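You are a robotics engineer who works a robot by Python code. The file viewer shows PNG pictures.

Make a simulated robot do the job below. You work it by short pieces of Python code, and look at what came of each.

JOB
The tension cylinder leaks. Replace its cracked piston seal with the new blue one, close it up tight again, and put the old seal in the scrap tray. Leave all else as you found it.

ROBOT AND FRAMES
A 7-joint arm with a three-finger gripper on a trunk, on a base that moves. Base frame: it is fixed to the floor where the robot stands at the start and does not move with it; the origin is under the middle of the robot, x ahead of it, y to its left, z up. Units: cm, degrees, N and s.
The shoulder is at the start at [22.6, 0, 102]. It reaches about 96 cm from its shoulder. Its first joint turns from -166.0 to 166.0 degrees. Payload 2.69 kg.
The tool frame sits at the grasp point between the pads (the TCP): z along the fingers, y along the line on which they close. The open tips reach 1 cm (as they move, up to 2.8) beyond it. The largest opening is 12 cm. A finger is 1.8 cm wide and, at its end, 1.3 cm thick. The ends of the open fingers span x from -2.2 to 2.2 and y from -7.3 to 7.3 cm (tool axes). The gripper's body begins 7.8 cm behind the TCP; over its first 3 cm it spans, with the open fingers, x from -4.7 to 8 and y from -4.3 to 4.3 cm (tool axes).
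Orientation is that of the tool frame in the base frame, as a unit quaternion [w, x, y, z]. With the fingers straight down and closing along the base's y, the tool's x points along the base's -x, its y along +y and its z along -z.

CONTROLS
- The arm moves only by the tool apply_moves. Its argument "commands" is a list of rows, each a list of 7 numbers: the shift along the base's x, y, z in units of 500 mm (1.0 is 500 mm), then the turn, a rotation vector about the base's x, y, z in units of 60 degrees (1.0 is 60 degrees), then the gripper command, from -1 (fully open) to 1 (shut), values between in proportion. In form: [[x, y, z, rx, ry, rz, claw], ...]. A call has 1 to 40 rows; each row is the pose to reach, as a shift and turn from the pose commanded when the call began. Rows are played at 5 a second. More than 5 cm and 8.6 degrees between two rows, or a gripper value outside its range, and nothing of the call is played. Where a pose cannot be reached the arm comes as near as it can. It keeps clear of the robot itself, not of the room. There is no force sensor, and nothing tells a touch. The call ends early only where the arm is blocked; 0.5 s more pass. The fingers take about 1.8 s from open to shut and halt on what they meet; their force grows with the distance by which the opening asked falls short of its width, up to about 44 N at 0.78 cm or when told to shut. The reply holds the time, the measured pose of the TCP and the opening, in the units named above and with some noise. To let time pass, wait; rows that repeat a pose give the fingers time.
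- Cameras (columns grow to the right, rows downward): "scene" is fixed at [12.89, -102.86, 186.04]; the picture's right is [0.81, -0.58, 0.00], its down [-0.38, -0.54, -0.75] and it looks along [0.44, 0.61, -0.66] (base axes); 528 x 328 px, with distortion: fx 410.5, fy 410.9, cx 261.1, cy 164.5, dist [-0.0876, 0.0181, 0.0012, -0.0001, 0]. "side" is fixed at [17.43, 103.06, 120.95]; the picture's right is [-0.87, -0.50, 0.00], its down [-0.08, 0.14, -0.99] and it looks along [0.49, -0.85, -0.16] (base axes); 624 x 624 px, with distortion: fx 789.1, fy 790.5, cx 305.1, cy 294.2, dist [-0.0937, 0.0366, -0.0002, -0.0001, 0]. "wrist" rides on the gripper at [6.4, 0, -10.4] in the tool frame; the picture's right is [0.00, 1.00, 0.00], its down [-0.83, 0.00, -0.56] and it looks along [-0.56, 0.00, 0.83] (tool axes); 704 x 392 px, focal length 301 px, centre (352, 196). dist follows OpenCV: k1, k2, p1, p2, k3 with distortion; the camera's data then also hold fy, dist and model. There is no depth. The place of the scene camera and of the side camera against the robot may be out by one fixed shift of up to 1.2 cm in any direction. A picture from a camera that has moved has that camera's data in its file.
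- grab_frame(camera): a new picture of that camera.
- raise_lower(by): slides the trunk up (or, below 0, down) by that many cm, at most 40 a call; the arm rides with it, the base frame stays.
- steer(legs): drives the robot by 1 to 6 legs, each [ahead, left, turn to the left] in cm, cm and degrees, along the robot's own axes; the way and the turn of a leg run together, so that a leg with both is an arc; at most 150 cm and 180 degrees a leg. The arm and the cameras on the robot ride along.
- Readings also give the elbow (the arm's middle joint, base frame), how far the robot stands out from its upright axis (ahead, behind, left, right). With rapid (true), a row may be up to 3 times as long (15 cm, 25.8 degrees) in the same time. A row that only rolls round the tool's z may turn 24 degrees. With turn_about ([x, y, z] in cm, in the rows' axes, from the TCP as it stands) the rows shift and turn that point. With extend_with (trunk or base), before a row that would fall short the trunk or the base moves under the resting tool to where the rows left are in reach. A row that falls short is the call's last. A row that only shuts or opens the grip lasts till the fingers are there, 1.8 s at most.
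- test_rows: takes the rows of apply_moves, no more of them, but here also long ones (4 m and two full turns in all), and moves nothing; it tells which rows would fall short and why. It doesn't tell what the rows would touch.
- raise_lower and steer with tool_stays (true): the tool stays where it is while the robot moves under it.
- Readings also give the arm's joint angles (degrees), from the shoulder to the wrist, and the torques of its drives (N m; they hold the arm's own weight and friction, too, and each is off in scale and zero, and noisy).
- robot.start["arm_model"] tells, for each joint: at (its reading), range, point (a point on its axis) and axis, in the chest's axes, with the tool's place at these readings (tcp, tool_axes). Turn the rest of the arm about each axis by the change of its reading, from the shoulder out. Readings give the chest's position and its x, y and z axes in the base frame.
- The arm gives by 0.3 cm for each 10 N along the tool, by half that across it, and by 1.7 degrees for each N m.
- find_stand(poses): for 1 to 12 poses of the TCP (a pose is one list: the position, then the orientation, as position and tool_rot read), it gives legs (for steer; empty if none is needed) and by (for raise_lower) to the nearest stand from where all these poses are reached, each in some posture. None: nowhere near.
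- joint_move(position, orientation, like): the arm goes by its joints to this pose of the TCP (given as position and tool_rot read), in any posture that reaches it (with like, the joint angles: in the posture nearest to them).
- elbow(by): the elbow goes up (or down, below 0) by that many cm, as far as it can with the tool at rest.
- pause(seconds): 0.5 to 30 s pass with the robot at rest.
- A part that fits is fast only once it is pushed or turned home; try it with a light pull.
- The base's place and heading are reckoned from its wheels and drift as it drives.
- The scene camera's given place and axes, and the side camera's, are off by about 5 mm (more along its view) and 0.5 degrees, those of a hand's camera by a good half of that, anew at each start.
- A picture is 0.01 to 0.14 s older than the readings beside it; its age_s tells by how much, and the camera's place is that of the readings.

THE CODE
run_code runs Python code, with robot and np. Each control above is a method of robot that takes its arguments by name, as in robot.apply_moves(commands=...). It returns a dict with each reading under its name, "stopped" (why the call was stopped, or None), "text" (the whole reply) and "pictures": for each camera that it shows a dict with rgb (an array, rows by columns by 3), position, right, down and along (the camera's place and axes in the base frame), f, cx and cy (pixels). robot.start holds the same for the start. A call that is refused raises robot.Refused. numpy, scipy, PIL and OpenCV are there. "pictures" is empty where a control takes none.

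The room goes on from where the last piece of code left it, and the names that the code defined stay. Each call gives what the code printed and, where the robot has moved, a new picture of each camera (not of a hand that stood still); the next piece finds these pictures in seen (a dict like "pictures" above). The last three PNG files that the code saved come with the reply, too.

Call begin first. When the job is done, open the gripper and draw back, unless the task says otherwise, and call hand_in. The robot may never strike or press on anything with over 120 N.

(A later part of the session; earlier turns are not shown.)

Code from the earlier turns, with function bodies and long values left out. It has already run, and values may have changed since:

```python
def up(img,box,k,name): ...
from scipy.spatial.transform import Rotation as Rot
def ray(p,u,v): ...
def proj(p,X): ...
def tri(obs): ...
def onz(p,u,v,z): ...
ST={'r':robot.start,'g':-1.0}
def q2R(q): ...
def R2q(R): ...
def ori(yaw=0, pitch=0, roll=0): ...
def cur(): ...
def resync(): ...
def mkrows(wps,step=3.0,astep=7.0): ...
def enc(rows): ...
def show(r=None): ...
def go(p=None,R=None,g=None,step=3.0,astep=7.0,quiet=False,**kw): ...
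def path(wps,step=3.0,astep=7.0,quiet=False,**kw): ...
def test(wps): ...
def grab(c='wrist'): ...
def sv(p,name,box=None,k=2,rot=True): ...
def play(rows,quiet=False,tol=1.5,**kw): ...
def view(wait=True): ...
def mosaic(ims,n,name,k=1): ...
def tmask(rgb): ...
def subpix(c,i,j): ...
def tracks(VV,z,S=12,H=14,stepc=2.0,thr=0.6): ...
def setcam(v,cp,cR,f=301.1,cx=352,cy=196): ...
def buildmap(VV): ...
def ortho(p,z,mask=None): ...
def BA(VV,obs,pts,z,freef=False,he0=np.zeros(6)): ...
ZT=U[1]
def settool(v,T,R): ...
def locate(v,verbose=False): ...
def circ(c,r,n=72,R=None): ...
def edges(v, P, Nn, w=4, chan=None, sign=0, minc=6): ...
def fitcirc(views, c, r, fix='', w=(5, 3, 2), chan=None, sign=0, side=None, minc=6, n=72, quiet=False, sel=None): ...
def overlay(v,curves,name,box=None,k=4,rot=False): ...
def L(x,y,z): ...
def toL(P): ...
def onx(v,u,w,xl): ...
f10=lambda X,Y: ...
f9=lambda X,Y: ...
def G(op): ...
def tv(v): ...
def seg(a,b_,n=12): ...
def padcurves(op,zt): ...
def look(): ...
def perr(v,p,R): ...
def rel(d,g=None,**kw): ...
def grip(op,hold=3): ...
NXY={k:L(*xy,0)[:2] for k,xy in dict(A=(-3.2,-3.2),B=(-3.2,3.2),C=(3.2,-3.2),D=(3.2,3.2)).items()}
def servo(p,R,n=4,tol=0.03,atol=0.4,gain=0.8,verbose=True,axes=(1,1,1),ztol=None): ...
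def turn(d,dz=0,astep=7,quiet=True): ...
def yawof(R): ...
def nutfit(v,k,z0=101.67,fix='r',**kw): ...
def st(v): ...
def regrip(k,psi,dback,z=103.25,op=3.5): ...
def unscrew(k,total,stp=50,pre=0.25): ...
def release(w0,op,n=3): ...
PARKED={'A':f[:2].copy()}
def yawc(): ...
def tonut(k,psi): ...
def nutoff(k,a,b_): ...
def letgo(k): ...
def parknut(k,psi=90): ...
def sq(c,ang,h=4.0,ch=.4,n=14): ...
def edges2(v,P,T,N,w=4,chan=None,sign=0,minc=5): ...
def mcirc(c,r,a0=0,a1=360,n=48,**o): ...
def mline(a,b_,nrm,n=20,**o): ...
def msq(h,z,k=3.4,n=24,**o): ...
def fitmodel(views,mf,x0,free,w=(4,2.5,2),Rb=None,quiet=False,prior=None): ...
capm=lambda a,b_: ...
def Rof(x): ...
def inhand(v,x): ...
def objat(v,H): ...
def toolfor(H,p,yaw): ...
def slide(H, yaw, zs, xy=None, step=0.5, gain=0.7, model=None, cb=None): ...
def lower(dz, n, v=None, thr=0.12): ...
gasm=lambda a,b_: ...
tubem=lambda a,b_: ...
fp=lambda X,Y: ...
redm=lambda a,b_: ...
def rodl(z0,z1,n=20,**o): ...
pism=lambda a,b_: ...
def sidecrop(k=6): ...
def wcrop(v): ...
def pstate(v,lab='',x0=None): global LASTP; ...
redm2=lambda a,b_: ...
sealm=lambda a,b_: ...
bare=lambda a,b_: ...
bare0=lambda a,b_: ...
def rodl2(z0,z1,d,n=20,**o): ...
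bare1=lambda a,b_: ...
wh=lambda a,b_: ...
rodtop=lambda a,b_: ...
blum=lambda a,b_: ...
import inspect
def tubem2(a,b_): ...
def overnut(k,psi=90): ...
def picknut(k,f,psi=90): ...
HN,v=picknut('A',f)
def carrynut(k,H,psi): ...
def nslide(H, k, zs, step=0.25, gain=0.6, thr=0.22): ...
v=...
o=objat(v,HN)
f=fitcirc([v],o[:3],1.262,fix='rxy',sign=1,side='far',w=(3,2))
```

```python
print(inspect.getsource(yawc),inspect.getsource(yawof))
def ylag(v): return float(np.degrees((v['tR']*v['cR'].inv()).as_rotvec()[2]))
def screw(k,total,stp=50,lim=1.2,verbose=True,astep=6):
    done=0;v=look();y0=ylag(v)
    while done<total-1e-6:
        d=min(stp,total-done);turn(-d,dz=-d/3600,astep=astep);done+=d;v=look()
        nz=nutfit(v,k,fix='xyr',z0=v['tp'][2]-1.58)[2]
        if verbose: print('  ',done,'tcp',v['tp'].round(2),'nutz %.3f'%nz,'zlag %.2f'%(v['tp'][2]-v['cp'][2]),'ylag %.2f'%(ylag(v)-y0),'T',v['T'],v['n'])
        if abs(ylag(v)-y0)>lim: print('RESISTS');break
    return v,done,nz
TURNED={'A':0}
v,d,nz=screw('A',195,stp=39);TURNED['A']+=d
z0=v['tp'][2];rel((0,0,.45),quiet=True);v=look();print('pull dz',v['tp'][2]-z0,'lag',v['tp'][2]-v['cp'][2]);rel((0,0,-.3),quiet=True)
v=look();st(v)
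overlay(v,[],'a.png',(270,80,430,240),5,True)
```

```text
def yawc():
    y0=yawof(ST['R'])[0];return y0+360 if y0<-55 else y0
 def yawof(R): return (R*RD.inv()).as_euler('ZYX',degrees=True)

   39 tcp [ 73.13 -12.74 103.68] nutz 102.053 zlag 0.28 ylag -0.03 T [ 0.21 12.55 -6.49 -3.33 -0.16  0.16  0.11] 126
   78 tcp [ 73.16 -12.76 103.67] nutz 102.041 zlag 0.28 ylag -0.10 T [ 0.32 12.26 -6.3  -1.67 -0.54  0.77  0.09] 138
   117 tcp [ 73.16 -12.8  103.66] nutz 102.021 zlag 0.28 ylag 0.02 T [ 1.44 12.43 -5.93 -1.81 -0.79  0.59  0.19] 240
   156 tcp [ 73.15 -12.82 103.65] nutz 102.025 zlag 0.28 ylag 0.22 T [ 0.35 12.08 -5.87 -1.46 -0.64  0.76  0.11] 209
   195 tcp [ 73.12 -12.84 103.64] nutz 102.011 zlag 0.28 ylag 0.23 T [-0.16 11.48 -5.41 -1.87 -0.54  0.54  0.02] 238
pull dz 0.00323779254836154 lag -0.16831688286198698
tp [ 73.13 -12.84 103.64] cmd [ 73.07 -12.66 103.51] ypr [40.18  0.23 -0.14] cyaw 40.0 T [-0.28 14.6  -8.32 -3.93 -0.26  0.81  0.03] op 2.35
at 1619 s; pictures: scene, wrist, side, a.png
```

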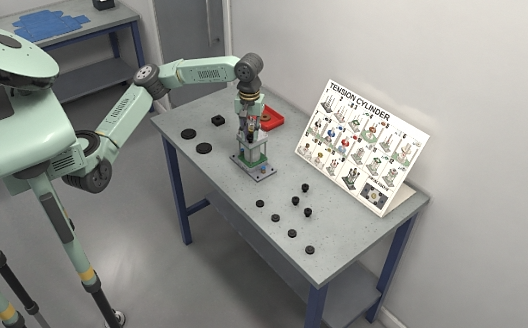

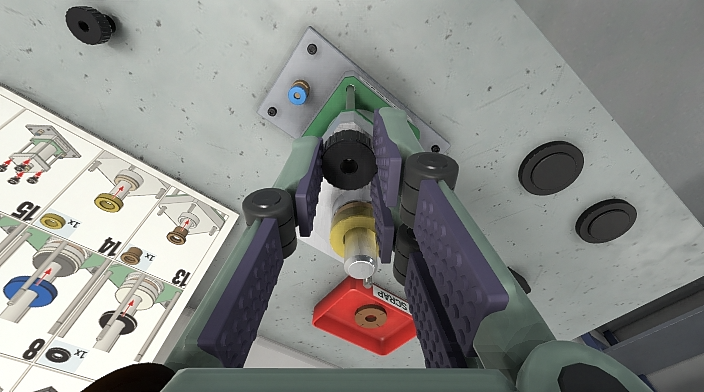

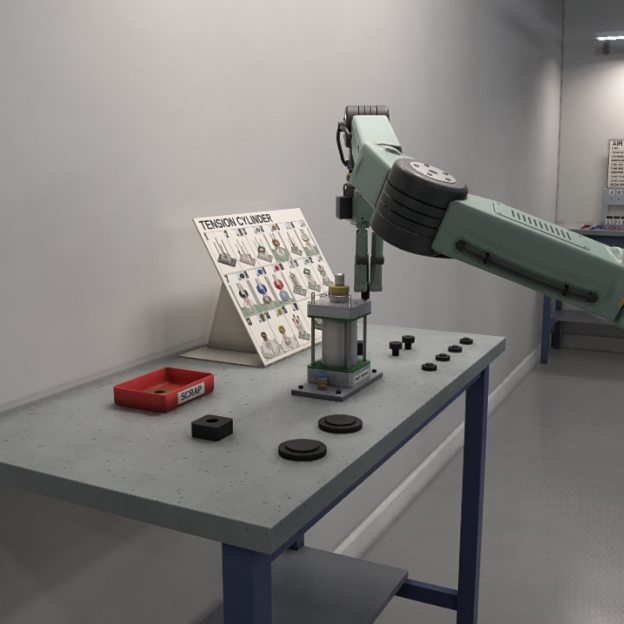

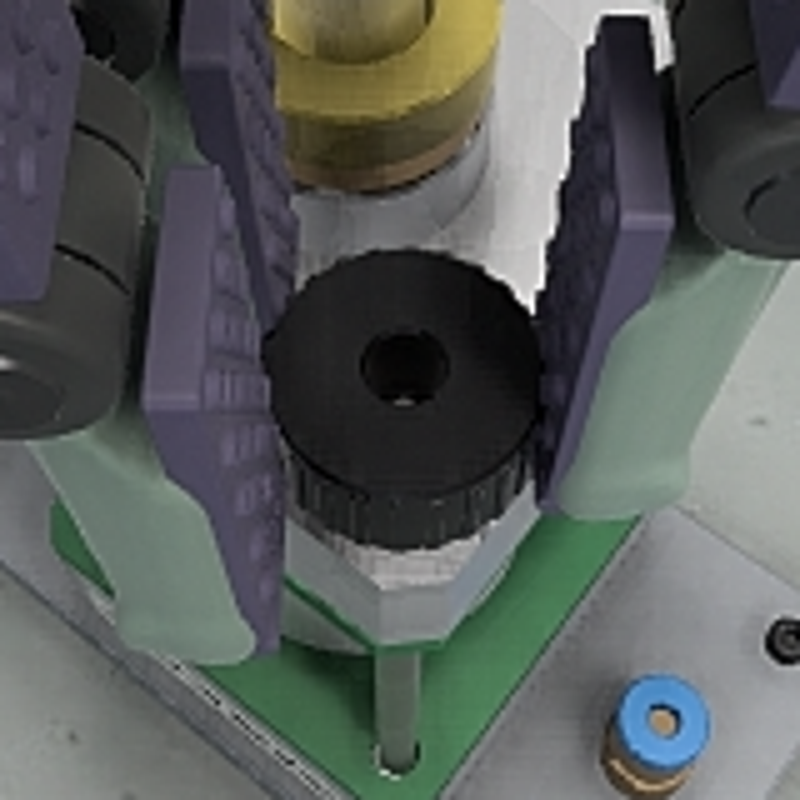

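```python
RANGE={'A':(235,40),'B':(147,-33),'C':(286,128),'D':(60,-5)}
def nutz_pred(k): return 102.07-TURNED[k]/3600
def regrip2(k,lift=True,op=3.5):
    hi,lo=RANGE[k];z=max(nutz_pred(k),101.67)+1.58
    grip(op,3)
    if lift:
        rel((0,0,105.3-ST['p'][2]),quiet=True,step=1.0)
        turn(hi-yawc(),astep=8.4)
        go((*NXY[k]+[0,.08],105.3),ori(hi),quiet=True)
        go((*NXY[k]+[0,.08],z-.08),ori(hi),step=0.7,quiet=True)
    else:
        turn(hi-yawc(),astep=7)
    v=servo((*NXY[k],z),ori(hi),tol=.06,atol=.6,ztol=.08,verbose=False)
    o=grip(0,5);return o
def strokes(k,upto,stp=65,lift=True,op=3.5):
    hi,lo=RANGE[k]
    while TURNED[k]<upto-1:
        o=regrip2(k,lift,op)
        v,d,nz=screw(k,min(hi-lo,upto-TURNED[k]),stp=stp,verbose=False);TURNED[k]+=d
        print(k,'open',o,'turned',TURNED[k],'nutz %.3f pred %.3f'%(nz,nutz_pred(k)),'ylag %.2f'%ylag(v),'T',v['T'],v['n'])
        if abs(ylag(v))>1.3 or abs(nz-nutz_pred(k))>.1: print('STOP');break
    return v
v=strokes('A',1170)
overlay(v,[],'a.png',(270,80,430,240),5,True)
```

```text
A open 2.33 turned 390 nutz 101.953 pred 101.962 ylag 0.12 T [ 0.06 13.26 -7.27 -3.37  0.08  0.15  0.03] 236
A open 2.35 turned 585 nutz 101.910 pred 101.907 ylag 0.08 T [ 0.4  14.72 -9.1  -4.58  0.01 -0.24  0.  ] 239
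A open 2.32 turned 780 nutz 101.856 pred 101.853 ylag -0.13 T [-0.16 14.24 -7.33 -2.75  0.11  0.12  0.04] 240
A open 2.31 turned 975 nutz 101.799 pred 101.799 ylag -0.24 T [-0.08 14.27 -7.87 -3.14 -0.08  0.79  0.08] 237
A open 2.35 turned 1170 nutz 101.739 pred 101.745 ylag -0.05 T [ 0.57 13.93 -7.74 -2.93 -0.17  0.01  0.01] 240
at 1724 s; pictures: scene, wrist, side, a.png
```

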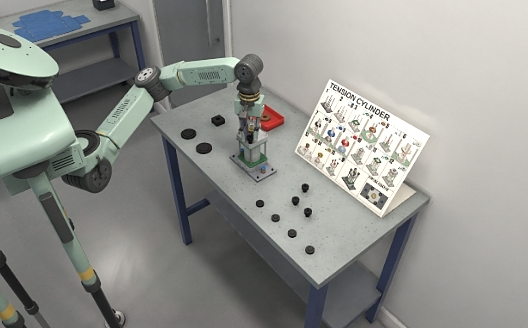

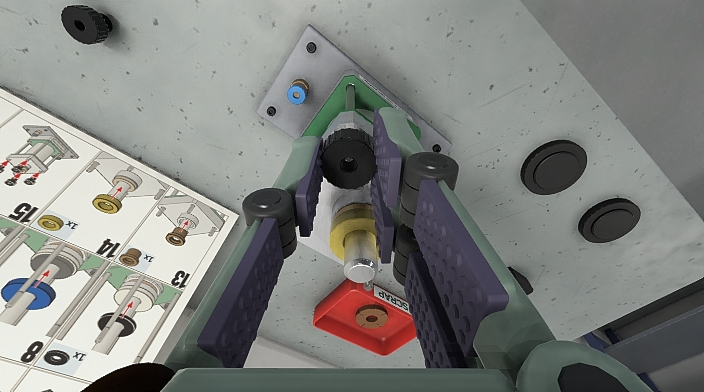

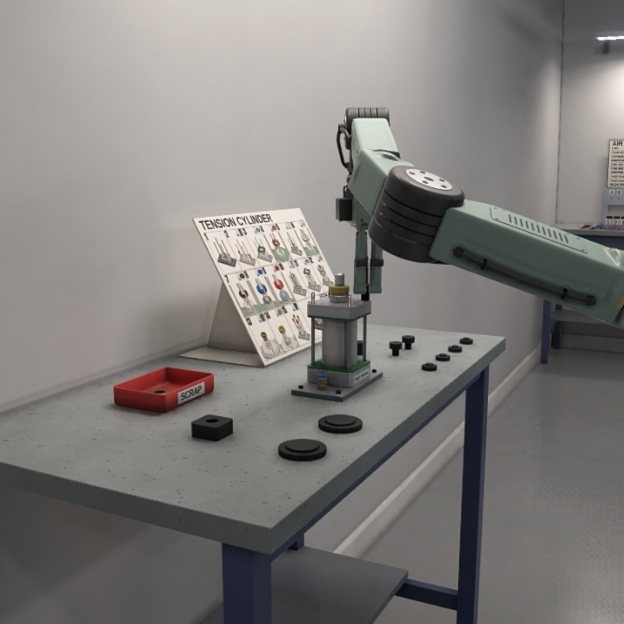

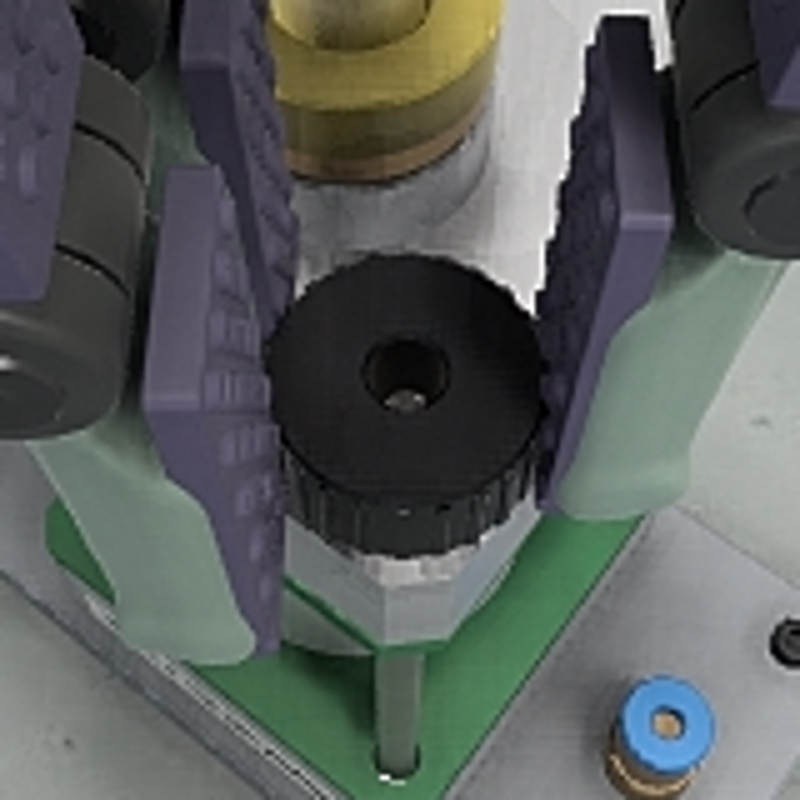

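```python
regrip2('A');v,d,nz=screw('A',195,stp=39);TURNED['A']+=d;print(TURNED)
def leave():
    grip(3.5,3);rel((0,0,2.2),step=1,quiet=True);go((*ST['p'][:2],109),quiet=True)
leave()
v,f=overnut('B')
HN,v=picknut('B',f)
```

```text
39 tcp [ 73.1  -12.79 103.37] nutz 101.715 zlag 0.14 ylag 0.29 T [-0.36 12.9  -7.22 -3.94 -0.05  0.16  0.04] 118
   78 tcp [ 73.12 -12.78 103.36] nutz 101.715 zlag 0.14 ylag 0.24 T [ 1.25 13.98 -8.11 -3.57  0.15 -0.82  0.07] 130
   117 tcp [ 73.13 -12.79 103.35] nutz 101.708 zlag 0.13 ylag -0.20 T [ 1.45 13.66 -7.51 -2.03 -0.58 -0.18  0.1 ] 237
   156 tcp [ 73.14 -12.8  103.34] nutz 101.714 zlag 0.14 ylag 0.02 T [ 0.98 13.23 -6.83 -1.96 -0.59 -0.06  0.11] 213
   195 tcp [ 73.13 -12.81 103.33] nutz 101.697 zlag 0.14 ylag 0.29 T [ 0.39 12.86 -6.73 -2.17 -0.33  0.04  0.03] 239
{'A': 1365}
[76.48, -33.67, 87.657, 1.262] n 41 med 0.16
[ 76.48 -33.67]
  servo 1 [0.047, 0.012, -0.144] [0.14, 0.21, 0.24] 74
  servo 0 [0.021, -0.035, 0.044] [0.14, 0.21, 0.24] 70
2.76 2.31
tp [ 76.46 -33.63  89.18] cmd [ 76.45 -33.61  89.14] ypr [89.76  0.14 -0.22] cyaw 90.0 T [ 0.48 16.74 -7.12 -2.59 -0.01  0.06  0.09] op 2.31
[76.431, -33.666, 87.657, 1.262] n 41 med 0.26
inhand [0.03 0.04 1.52]
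[76.348, -33.711, 89.791, 1.262] n 39 med 0.25
[ 76.35 -33.71  89.79   0.03  -0.01  90.01   0.     0.  ]
at 1765 s; pictures: scene, wrist, side, a.png
```

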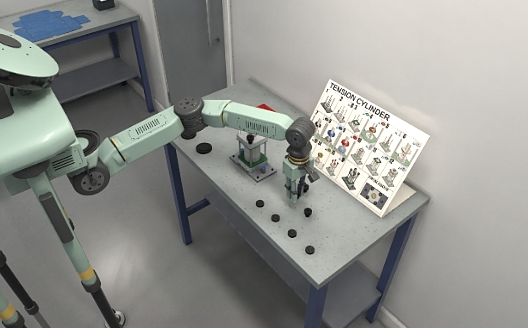

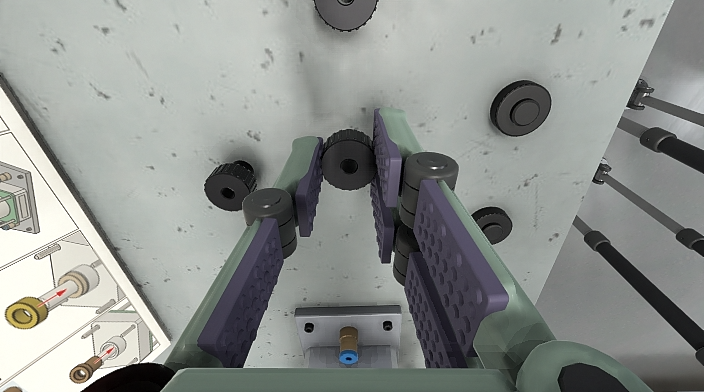

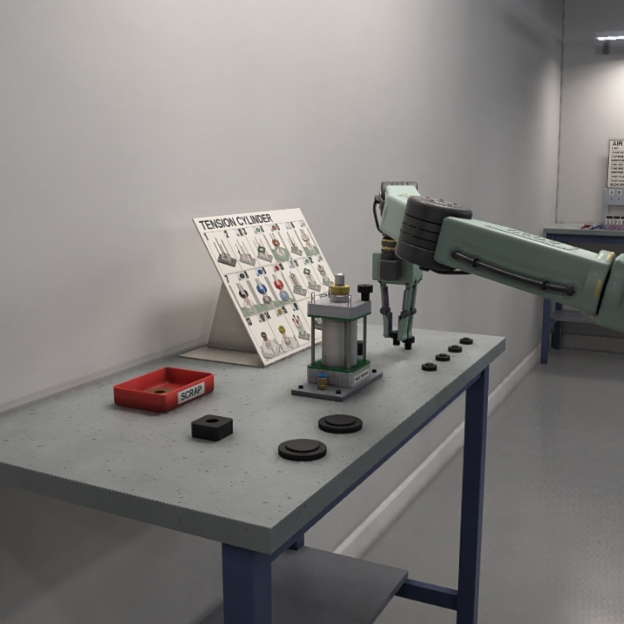

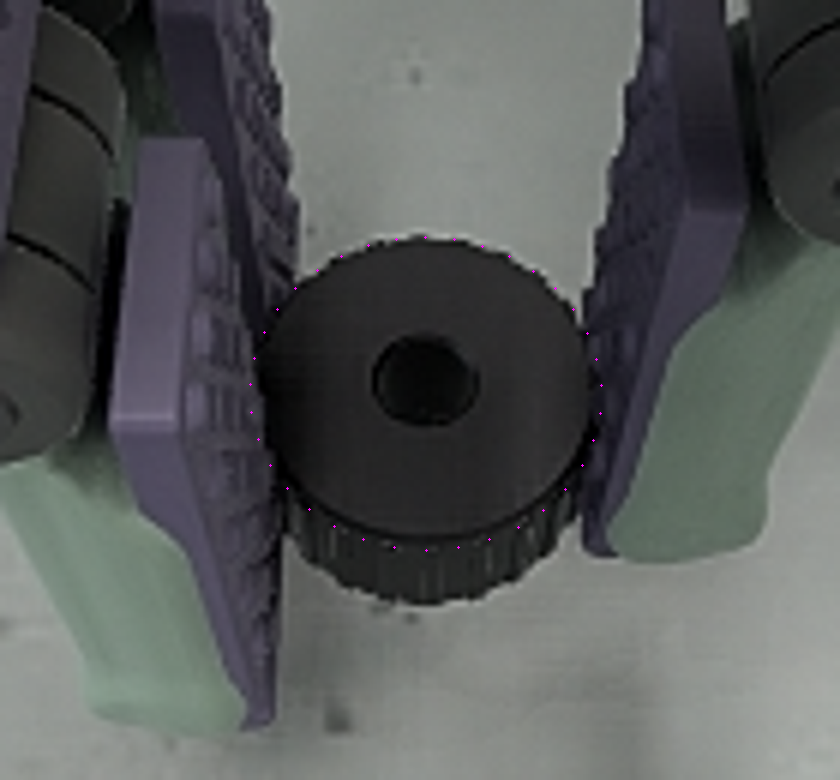

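```python
def startnut(k,H):
    hi,lo=RANGE[k]
    v=carrynut(k,H,hi)
    v=nslide(H,k,[104.3,104.0,103.85,103.7,103.5,103.3,103.0,102.7,102.4,102.2])
    o=objat(v,H)
    if o[2]>102.35: print('not down');return v,False
    v=lower(.08,6,v,thr=.12);o=objat(v,H);print(o.round(3));fitcirc([v],o[:3],1.262,fix='rxy',sign=1,side='far',w=(3,2))
    if abs(o[2]-102.08)>.08: print('odd height');return v,False
    v,d,nz=screw(k,hi-lo,stp=45);TURNED[k]=d
    z0=v['tp'][2];l0=v['tp'][2]-v['cp'][2];rel((0,0,l0+.2),quiet=True);v=look();dz=v['tp'][2]-z0;print('pull dz',dz,'lag',v['tp'][2]-v['cp'][2]);rel((0,0,-.32),quiet=True)
    return look(),dz<.05
v,ok=startnut('B',HN);print(ok)
overlay(v,[],'a.png',(270,80,430,240),5,True)
```

```text
[72.901, -6.578, 104.857, 1.262] n 41 med 0.36
[ 72.9   -6.54 104.86   0.01   0.04 147.22   0.     0.  ]
z 104.30 err [0.024, -0.06, 0.025] tilt [-0.02, 0.03] lag [0.06, -0.1, 0.11] T [-0.12 12.62 -7.54 -4.91 -0.01  0.09  0.05] 206
z 104.00 err [-0.016, -0.036, 0.137] tilt [-0.02, 0.05] lag [0.04, -0.11, 0.25] T [-0.02 12.66 -7.15 -4.77 -0.01  0.08  0.08] 201
z 103.85 err [-0.049, -0.025, -0.06] tilt [-0.03, 0.04] lag [-0.01, -0.12, 0.19] T [-0.08 12.31 -7.47 -4.62 -0.02  0.01  0.06] 201
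z 103.70 err [-0.045, -0.025, -0.036] tilt [-0.03, 0.04] lag [-0.03, -0.14, 0.15] T [ 0.57 12.93 -7.19 -5.22 -0.08  0.07  0.09] 196
z 103.50 err [0.019, 0.06, 0.042] tilt [-0.02, 0.04] lag [0.0, -0.06, 0.19] T [-0.02 12.36 -7.57 -5.29 -0.06  0.08  0.04] 200
z 103.30 err [0.022, 0.057, 0.019] tilt [-0.02, 0.04] lag [0.02, -0.03, 0.21] T [ 0.68 12.61 -7.77 -4.81 -0.01  0.11  0.15] 196
z 103.00 err [0.045, -0.044, -0.063] tilt [-0.01, 0.02] lag [0.06, -0.1, 0.15] T [-0.02 12.77 -7.77 -4.83 -0.06 -0.06 -0.01] 197
z 102.70 err [-0.038, 0.009, -0.031] tilt [-0.02, 0.05] lag [-0.0, -0.07, 0.12] T [ 0.25 12.41 -7.66 -5.12  0.03  0.06  0.09] 190
z 102.40 err [-0.007, 0.003, -0.006] tilt [-0.02, 0.04] lag [0.01, -0.07, 0.11] T [ 0.09 12.29 -7.29 -5.09 -0.03  0.06  0.09] 182
z 102.20 err [0.001, 0.007, -0.098] tilt [0.01, -0.0] lag [0.01, -0.07, 0.01] T [-0.17 13.14 -8.06 -5.08 -0.01 -0.06  0.09] 183
  z 103.623 lag 0.079 [ 0.27 12.72 -7.46 -4.79 -0.06  0.    0.05] 183
  z 103.625 lag 0.161 [ 0.02 11.81 -6.36 -3.76 -0.28  0.7   0.04] 184
[ 72.82  -6.4  102.1   -0.01   0.17 147.26   0.     0.  ]
[72.823, -6.399, 102.048, 1.262] n 40 med 0.28
   45 tcp [ 72.85  -6.36 103.61] nutz 102.038 zlag 0.17 ylag -0.16 T [ 0.03 12.44 -6.26 -3.45 -0.11  0.44  0.14] 256
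   90 tcp [ 72.88  -6.4  103.6 ] nutz 102.025 zlag 0.17 ylag -0.05 T [ 0.14 12.99 -7.24 -2.71 -0.4   1.01  0.01] 210
   135 tcp [ 72.86  -6.44 103.58] nutz 102.009 zlag 0.17 ylag -0.18 T [-0.11 13.27 -7.46 -2.85 -0.2   0.94  0.09] 375
   180 tcp [ 72.83  -6.45 103.57] nutz 102.009 zlag 0.17 ylag 0.07 T [-0.2  13.12 -7.58 -2.75 -0.23  0.8   0.08] 269
pull dz 0.0024744572326369507 lag -0.1975255427673659
True
at 1798 s; pictures: scene, wrist, side, a.png
```

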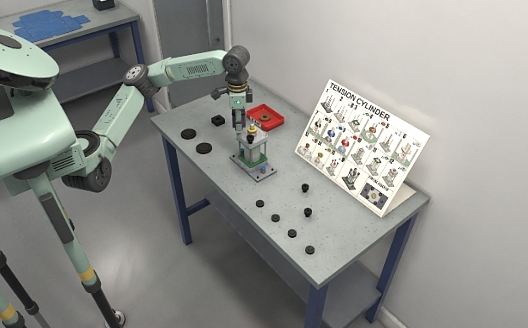

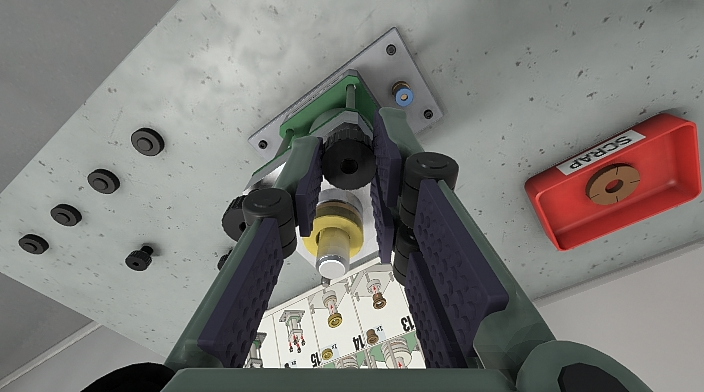

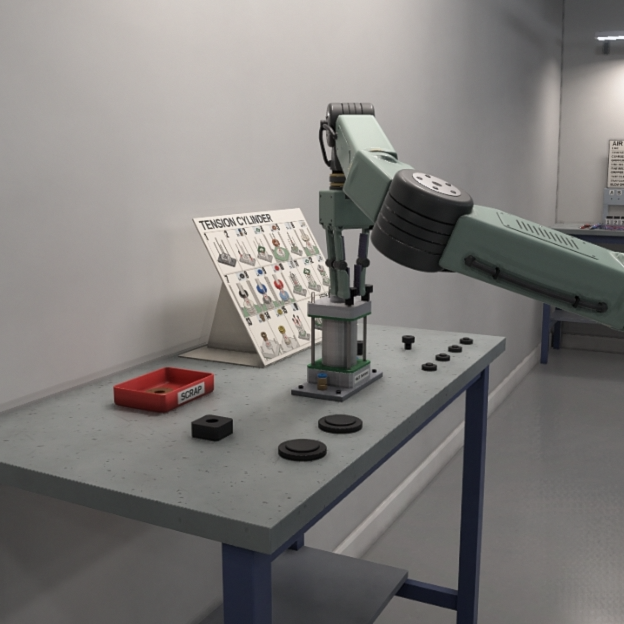

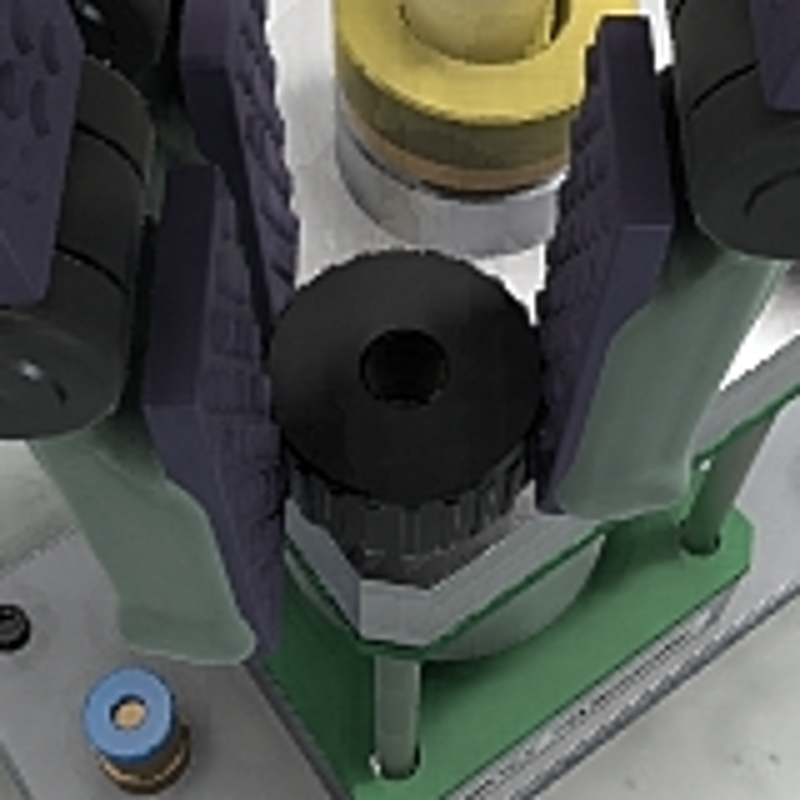

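```python
v=strokes('B',1365,stp=60)
overlay(v,[],'b.png',(270,80,430,240),5,True)
if TURNED['B']>1360:
    leave()
    v,f=overnut('C')
    HN,v=picknut('C',f)
```

```text
B open 2.32 turned 360 nutz 101.968 pred 101.970 ylag 0.04 T [ 0.19 13.99 -7.96 -3.26  0.1   0.07  0.06] 273
B open 2.32 turned 540 nutz 101.916 pred 101.920 ylag 0.02 T [ 0.02 13.05 -7.27 -3.83 -0.06  0.01  0.04] 278
B open 2.3 turned 720 nutz 101.866 pred 101.870 ylag 0.06 T [ 0.06 14.06 -7.23 -2.45  0.11  0.17  0.  ] 274
B open 2.34 turned 900 nutz 101.824 pred 101.820 ylag -0.02 T [-0.02 13.59 -7.09 -3.23  0.1   0.27  0.07] 274
B open 2.33 turned 1080 nutz 101.774 pred 101.770 ylag 0.05 T [ 0.01 14.6  -7.98 -3.38  0.15 -0.11 -0.06] 270
B open 2.3 turned 1260 nutz 101.730 pred 101.720 ylag 0.00 T [-1.48 12.96 -7.3  -4.04  0.58  0.34  0.08] 272
B open 2.33 turned 1365 nutz 101.694 pred 101.691 ylag -0.18 T [-0.27 12.27 -7.03 -2.86 -0.28  1.03  0.09] 191
[82.942, -30.921, 87.657, 1.262] n 40 med 0.2
[ 82.94 -30.92]
  servo 1 [-0.006, 0.002, -0.086] [0.21, 0.16, 0.2] 104
  servo 1 [0.019, -0.003, 0.001] [0.21, 0.15, 0.21] 83
2.78 2.32
tp [ 82.93 -30.92  89.22] cmd [ 82.92 -30.82  89.17] ypr [89.8   0.21 -0.16] cyaw 90.0 T [ 0.14 18.37 -5.47 -2.97  0.05  0.17  0.02] op 2.32
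[82.877, -30.939, 87.657, 1.262] n 41 med 0.33
inhand [0.01 0.06 1.56]
[82.902, -30.971, 89.633, 1.262] n 41 med 0.3
[ 82.91 -30.98  89.63  -0.     0.01  90.     0.     0.  ]
at 1957 s; pictures: scene, wrist, side, b.png, a.png
```

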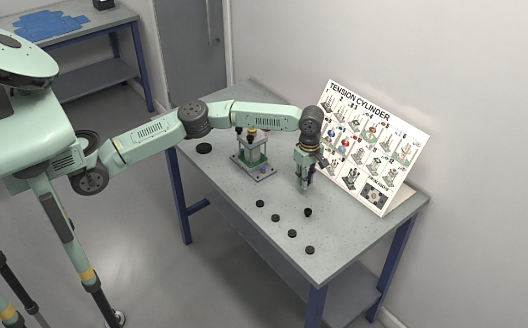

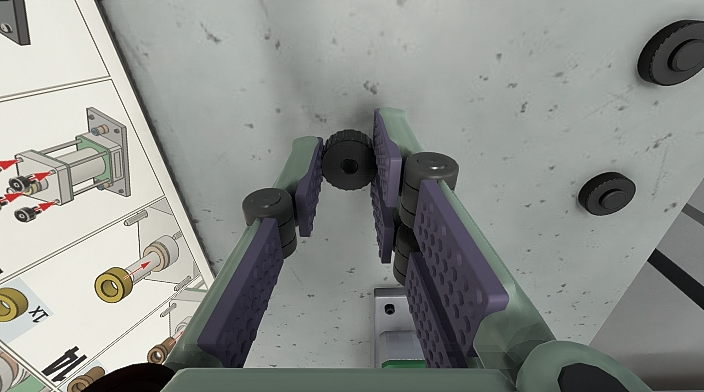

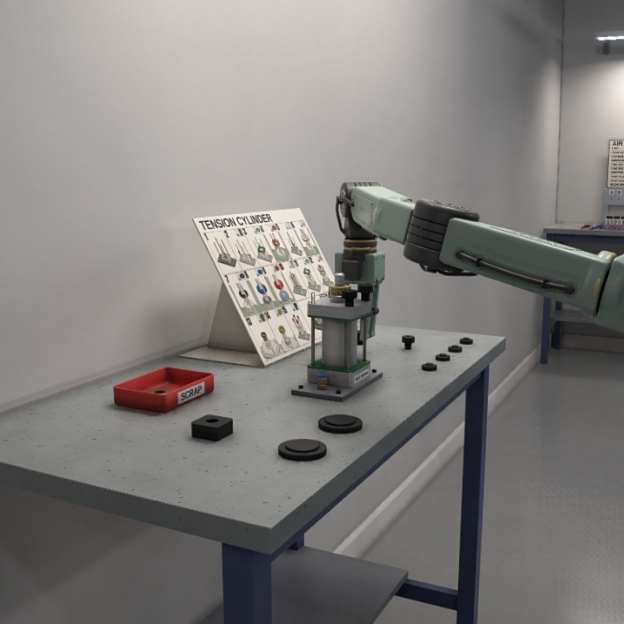

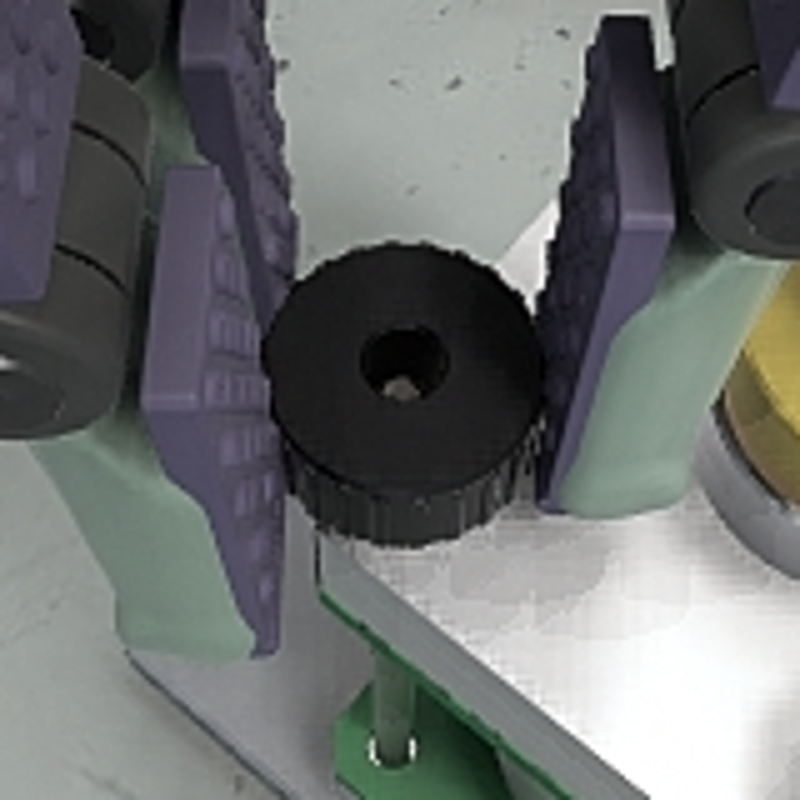

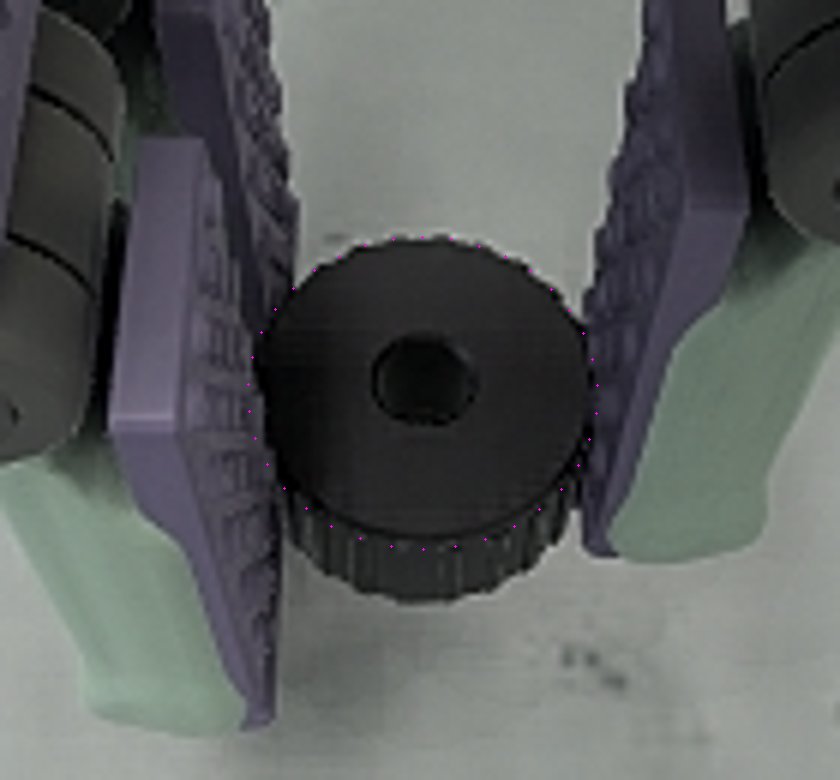

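```python
HN=(np.array([HN[0][0],.04,HN[0][2]]),HN[1])
v,ok=startnut('C',HN);print(ok)
overlay(v,[],'a.png',(270,80,430,240),5,True)
```

```text
[79.556, -12.547, 104.791, 1.262] n 39 med 0.3
[ 79.54 -12.55 104.79  -0.16   0.06 -73.81   0.     0.  ]
z 104.30 err [0.03, -0.063, 0.003] tilt [0.18, -0.02] lag [0.02, -0.12, 0.06] T [ 0.05 14.93 -6.56 -5.5  -0.07  0.08  0.03] 193
z 104.00 err [0.011, -0.001, -0.021] tilt [0.18, -0.02] lag [0.02, -0.1, 0.04] T [ 0.2  14.81 -6.75 -5.36 -0.02  0.07  0.06] 194
z 103.85 err [-0.046, 0.024, 0.007] tilt [0.18, -0.01] lag [-0.03, -0.07, 0.05] T [ 0.33 14.84 -6.6  -5.26 -0.03  0.12  0.09] 190
z 103.70 err [-0.021, 0.035, -0.022] tilt [0.17, -0.01] lag [-0.03, -0.05, 0.02] T [ 1.09 15.15 -6.37 -5.16 -0.01  0.15  0.04] 193
z 103.50 err [-0.024, 0.015, 0.0] tilt [0.17, -0.01] lag [-0.05, -0.04, 0.03] T [ 0.38 15.2  -6.77 -5.09 -0.01  0.1   0.08] 191
z 103.30 err [-0.017, 0.015, -0.023] tilt [0.18, -0.01] lag [-0.05, -0.04, 0.0] T [ 0.51 15.52 -6.49 -5.77 -0.03  0.07  0.03] 193
z 103.00 err [0.036, -0.023, 0.046] tilt [0.17, -0.01] lag [-0.01, -0.06, 0.05] T [ 0.56 15.22 -5.93 -4.72 -0.01  0.01  0.1 ] 193
z 102.70 err [0.038, -0.02, -0.009] tilt [0.19, -0.02] lag [0.01, -0.08, 0.04] T [-0.08 15.   -6.69 -5.24  0.01  0.1   0.08] 194
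z 102.40 err [-0.041, 0.039, 0.034] tilt [0.18, -0.02] lag [-0.04, -0.03, 0.07] T [ 0.3  14.95 -6.29 -5.19 -0.01  0.1   0.04] 195
z 102.20 err [0.018, -0.006, 0.014] tilt [0.23, -0.05] lag [-0.0, -0.05, 0.09] T [ 1.12 15.39 -6.58 -6.14  0.03 -0.18  0.09] 196
  z 103.651 lag -0.044 [ 0.31 15.38 -6.47 -5.94  0.22 -0.68  0.07] 194
  z 103.651 lag 0.037 [ 0.92 14.43 -6.22 -5.33  0.09 -0.58  0.11] 195
  z 103.651 lag 0.116 [ 0.45 13.68 -5.61 -4.33  0.14 -0.72  0.02] 198
  z 103.650 lag 0.196 [ 0.9  13.33 -5.48 -4.42  0.12 -0.61  0.04] 198
[ 79.5  -12.49 102.09  -0.12   0.16 -73.83   0.     0.  ]
[79.498, -12.489, 102.089, 1.262] n 39 med 0.3
   45 tcp [ 79.47 -12.49 103.64] nutz 102.063 zlag 0.28 ylag 0.23 T [ 1.38 13.31 -5.73 -2.77 -0.13 -0.84  0.13] 114
   90 tcp [ 79.49 -12.47 103.63] nutz 102.037 zlag 0.28 ylag 0.24 T [ 1.88 13.78 -6.41 -3.26 -0.14 -0.74  0.15] 240
   135 tcp [ 79.52 -12.46 103.61] nutz 102.023 zlag 0.28 ylag 0.26 T [ 1.42 13.73 -6.41 -2.3  -0.13 -0.56  0.08] 262
   158 tcp [ 79.54 -12.47 103.61] nutz 102.028 zlag 0.28 ylag 0.23 T [ 1.41 13.77 -5.99 -2.16 -0.1  -0.76  0.01] 274
pull dz 0.00010832925768511359 lag -0.19989167074231773
True
at 1995 s; pictures: scene, wrist, side, a.png
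```

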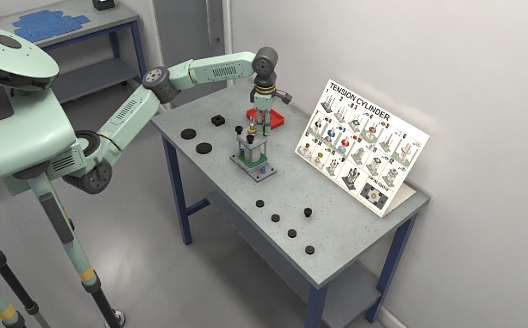

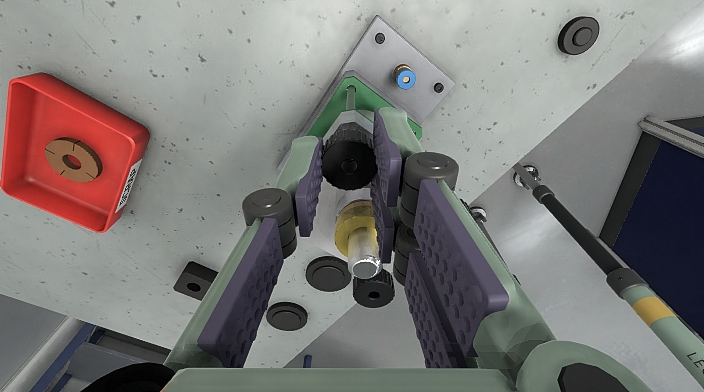

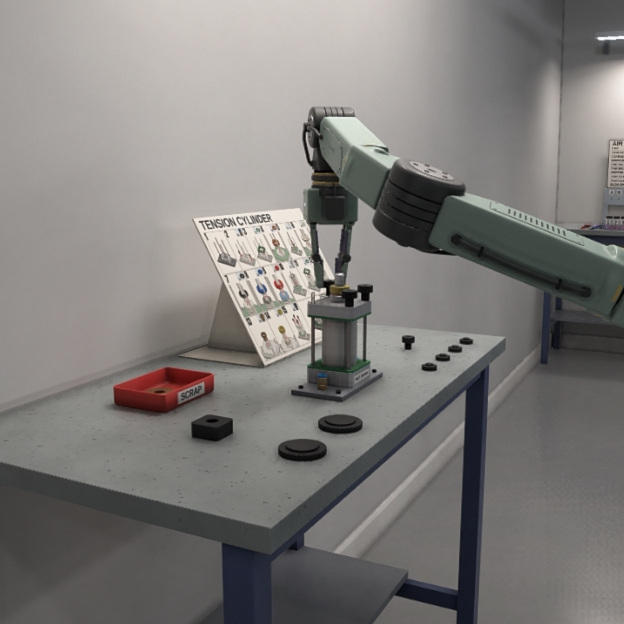

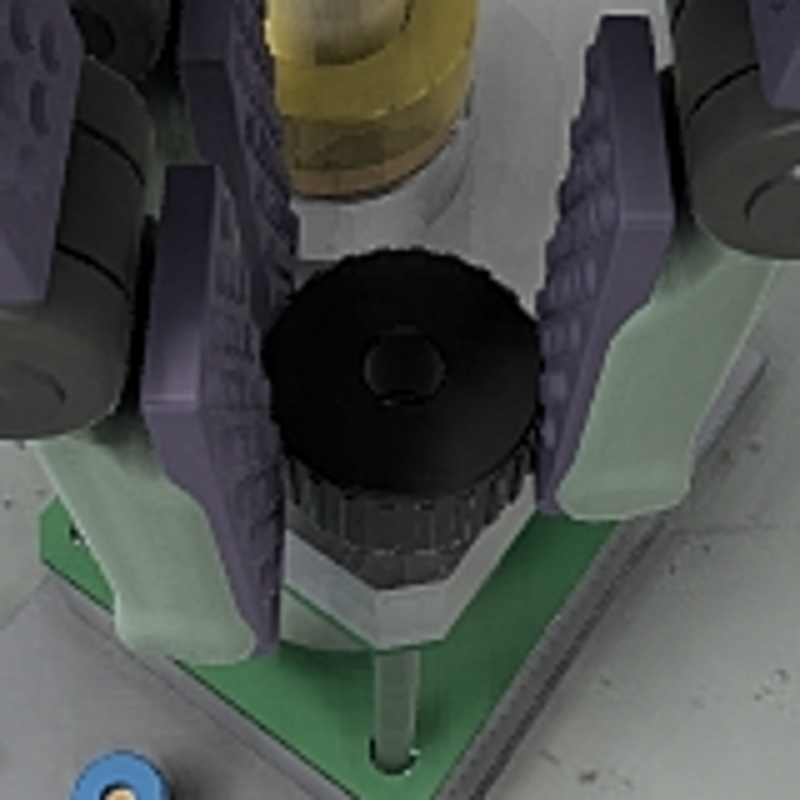

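```python
v=strokes('C',1365,stp=53)
overlay(v,[],'b.png',(270,80,430,240),5,True)
if TURNED['C']>1360:
    leave()
    v,f=overnut('D')
    HN,v=picknut('D',f)
```

```text
C open 2.31 turned 316 nutz 101.965 pred 101.982 ylag 0.18 T [ 1.25 15.62 -7.49 -2.7   0.01 -0.99  0.1 ] 278
C open 2.32 turned 474 nutz 101.947 pred 101.938 ylag 0.12 T [ 0.22 17.37 -8.25 -3.01  0.25 -0.26  0.02] 276
C open 2.34 turned 632 nutz 101.885 pred 101.894 ylag -0.14 T [ 0.18 15.15 -6.69 -2.65 -0.1   0.09 -0.06] 273
C open 2.3 turned 790 nutz 101.841 pred 101.851 ylag -0.24 T [-0.1  15.67 -6.37 -2.27 -0.3   0.72  0.05] 276
C open 2.31 turned 948 nutz 101.814 pred 101.807 ylag 0.17 T [ 0.51 15.15 -6.98 -1.96 -0.06  0.04  0.03] 277
C open 2.31 turned 1106 nutz 101.749 pred 101.763 ylag -0.30 T [ 2.1  14.95 -7.77 -2.34 -0.45 -0.72  0.05] 277
C open 2.33 turned 1264 nutz 101.726 pred 101.719 ylag -0.08 T [ 1.43 15.08 -6.58 -1.32 -0.58  0.05  0.15] 279
C open 2.3 turned 1365 nutz 101.683 pred 101.691 ylag -0.01 T [ 1.38 16.21 -7.92 -2.27 -0.62  0.57  0.15] 201
[76.475, -39.904, 87.657, 1.262] n 41 med 0.22
[ 76.47 -39.91]
  servo 1 [-0.061, -0.006, -0.145] [0.17, 0.27, 0.04] 95
  servo 0 [-0.014, 0.033, 0.004] [0.17, 0.27, 0.05] 94
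2.76 2.32
tp [ 76.49 -39.94  89.22] cmd [ 76.46 -39.86  89.05] ypr [89.95  0.18 -0.27] cyaw 90.0 T [-0.07 18.09 -6.04 -1.88  0.04  0.03  0.08] op 2.32
[76.516, -39.896, 87.657, 1.262] n 38 med 0.26
inhand [-0.05 -0.02  1.56]
[76.545, -39.882, 89.634, 1.262] n 39 med 0.29
[ 76.55 -39.88  89.63   0.02  -0.02  90.01   0.     0.  ]
at 2169 s; pictures: scene, wrist, side, b.png, a.png
```

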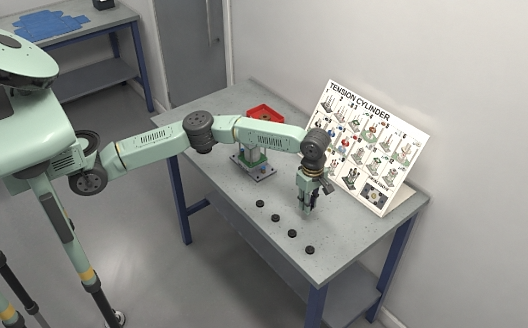

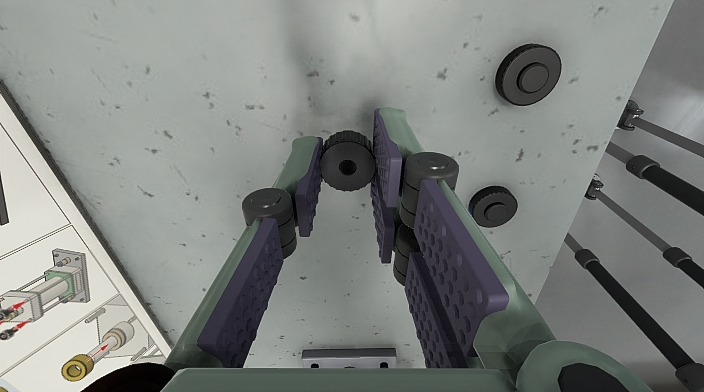

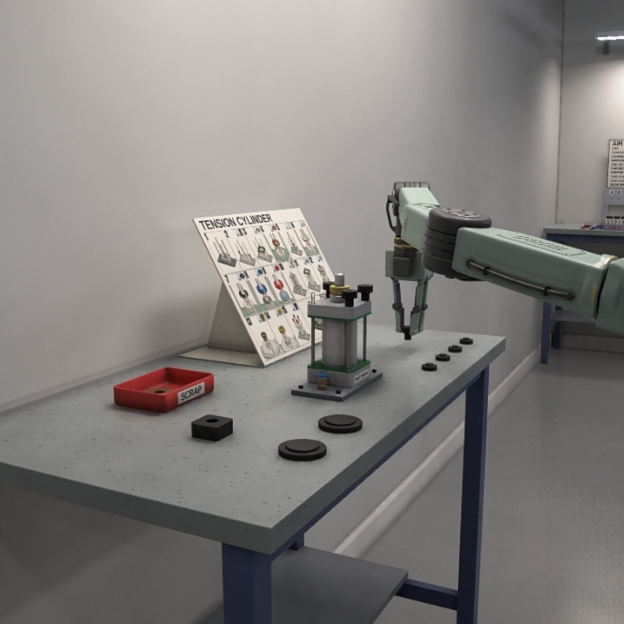

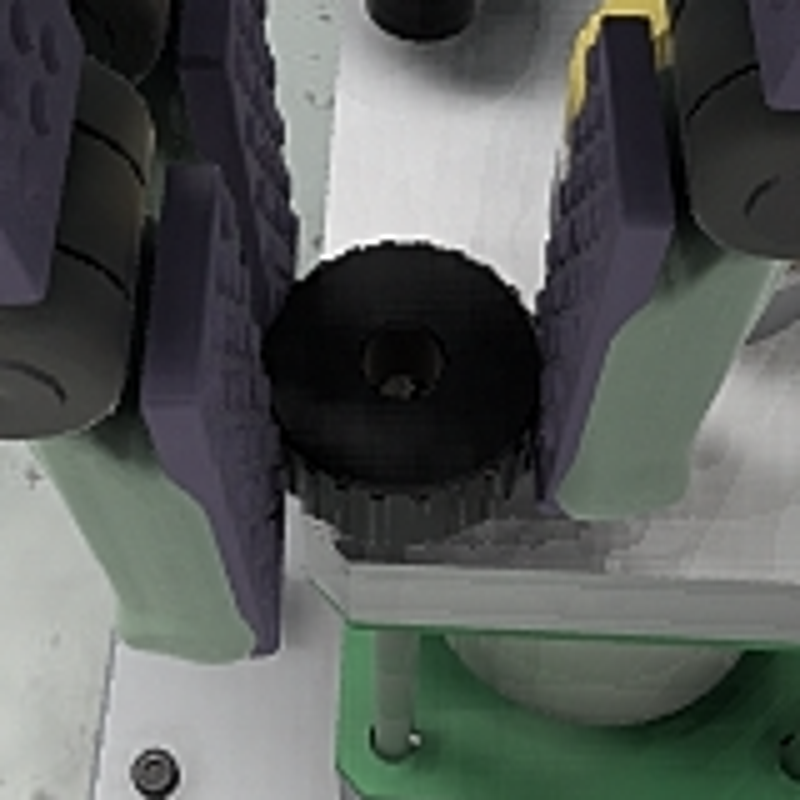

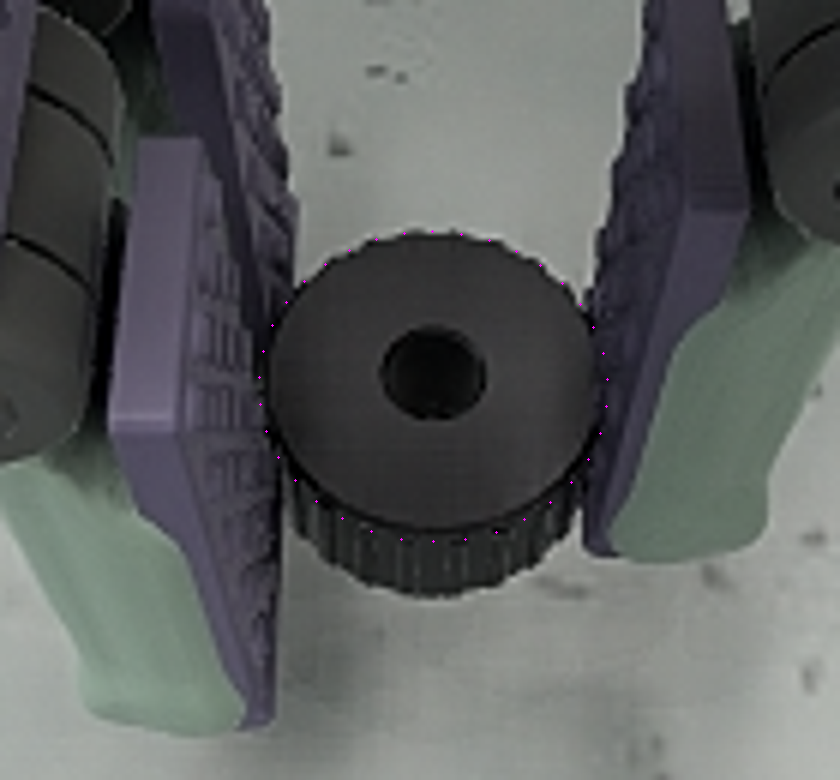

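```python
RANGE['D']=(58,-32)
v,ok=startnut('D',HN);print(ok)
overlay(v,[],'a.png',(270,80,430,240),5,True)
```

```text
[79.297, -6.244, 104.862, 1.262] n 41 med 0.31
[ 79.3   -6.23 104.86  -0.05   0.05  58.26   0.     0.  ]
z 104.30 err [0.028, -0.015, -0.102] tilt [-0.01, 0.06] lag [0.03, -0.11, 0.03] T [ 0.71 14.96 -6.75 -1.9  -0.06  0.03  0.07] 204
z 104.00 err [-0.05, 0.041, 0.078] tilt [-0.01, 0.07] lag [-0.03, -0.06, 0.1] T [ 0.08 15.08 -6.66 -2.37 -0.02  0.05  0.12] 200
z 103.85 err [-0.01, 0.01, 0.053] tilt [-0.02, 0.05] lag [-0.02, -0.07, 0.16] T [ 0.47 15.5  -7.27 -1.87 -0.05  0.18  0.05] 199
z 103.70 err [-0.001, 0.015, -0.018] tilt [0.0, 0.07] lag [-0.02, -0.05, 0.14] T [ 0.43 15.53 -6.81 -2.37  0.    0.01  0.07] 196
z 103.50 err [0.003, 0.002, 0.022] tilt [-0.01, 0.06] lag [-0.01, -0.06, 0.16] T [ 0.24 15.3  -6.84 -2.58 -0.11  0.07  0.09] 193
z 103.30 err [0.008, 0.007, -0.001] tilt [-0.0, 0.08] lag [-0.01, -0.05, 0.16] T [ 0.52 15.51 -7.46 -2.53  0.04  0.13  0.07] 200
z 103.00 err [0.015, 0.008, -0.028] tilt [-0.03, 0.06] lag [0.0, -0.05, 0.13] T [ 0.12 14.88 -6.46 -2.84 -0.05  0.1   0.1 ] 198
z 102.70 err [0.032, 0.016, 0.005] tilt [-0.01, 0.06] lag [0.03, -0.04, 0.14] T [ 0.04 14.82 -7.37 -2.95 -0.08  0.01  0.09] 201
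z 102.40 err [-0.062, -0.039, -0.003] tilt [-0.02, 0.05] lag [-0.04, -0.08, 0.13] T [-0.06 15.19 -7.47 -2.8  -0.1   0.12  0.04] 197
z 102.20 err [-0.017, 0.01, 0.014] tilt [-0.01, 0.06] lag [-0.04, -0.05, 0.15] T [ 0.12 14.66 -7.   -2.57  0.1  -0.04  0.08] 195
  z 103.663 lag -0.032 [ 0.21 15.16 -7.08 -2.5   0.    0.24  0.04] 197
  z 103.663 lag 0.048 [ 0.03 14.73 -6.83 -3.44 -0.02  0.25  0.07] 195
  z 103.660 lag 0.125 [ 0.5  14.26 -6.33 -1.89 -0.08  0.26  0.03] 199
[ 79.21  -6.12 102.1   -0.05   0.08  58.3    0.     0.  ]
[79.208, -6.12, 102.081, 1.262] n 41 med 0.32
   45 tcp [ 79.15  -6.1  103.65] nutz 102.035 zlag 0.27 ylag -0.34 T [ 0.61 13.77 -6.24 -1.97 -0.13  0.23  0.09] 342
   90 tcp [ 79.17  -6.06 103.64] nutz 102.027 zlag 0.27 ylag -0.32 T [ 0.27 14.29 -6.29 -1.38 -0.05  0.15  0.02] 285
pull dz 0.0011005343741601337 lag -0.1988994656258427
True
at 2198 s; pictures: scene, wrist, side, a.png
```

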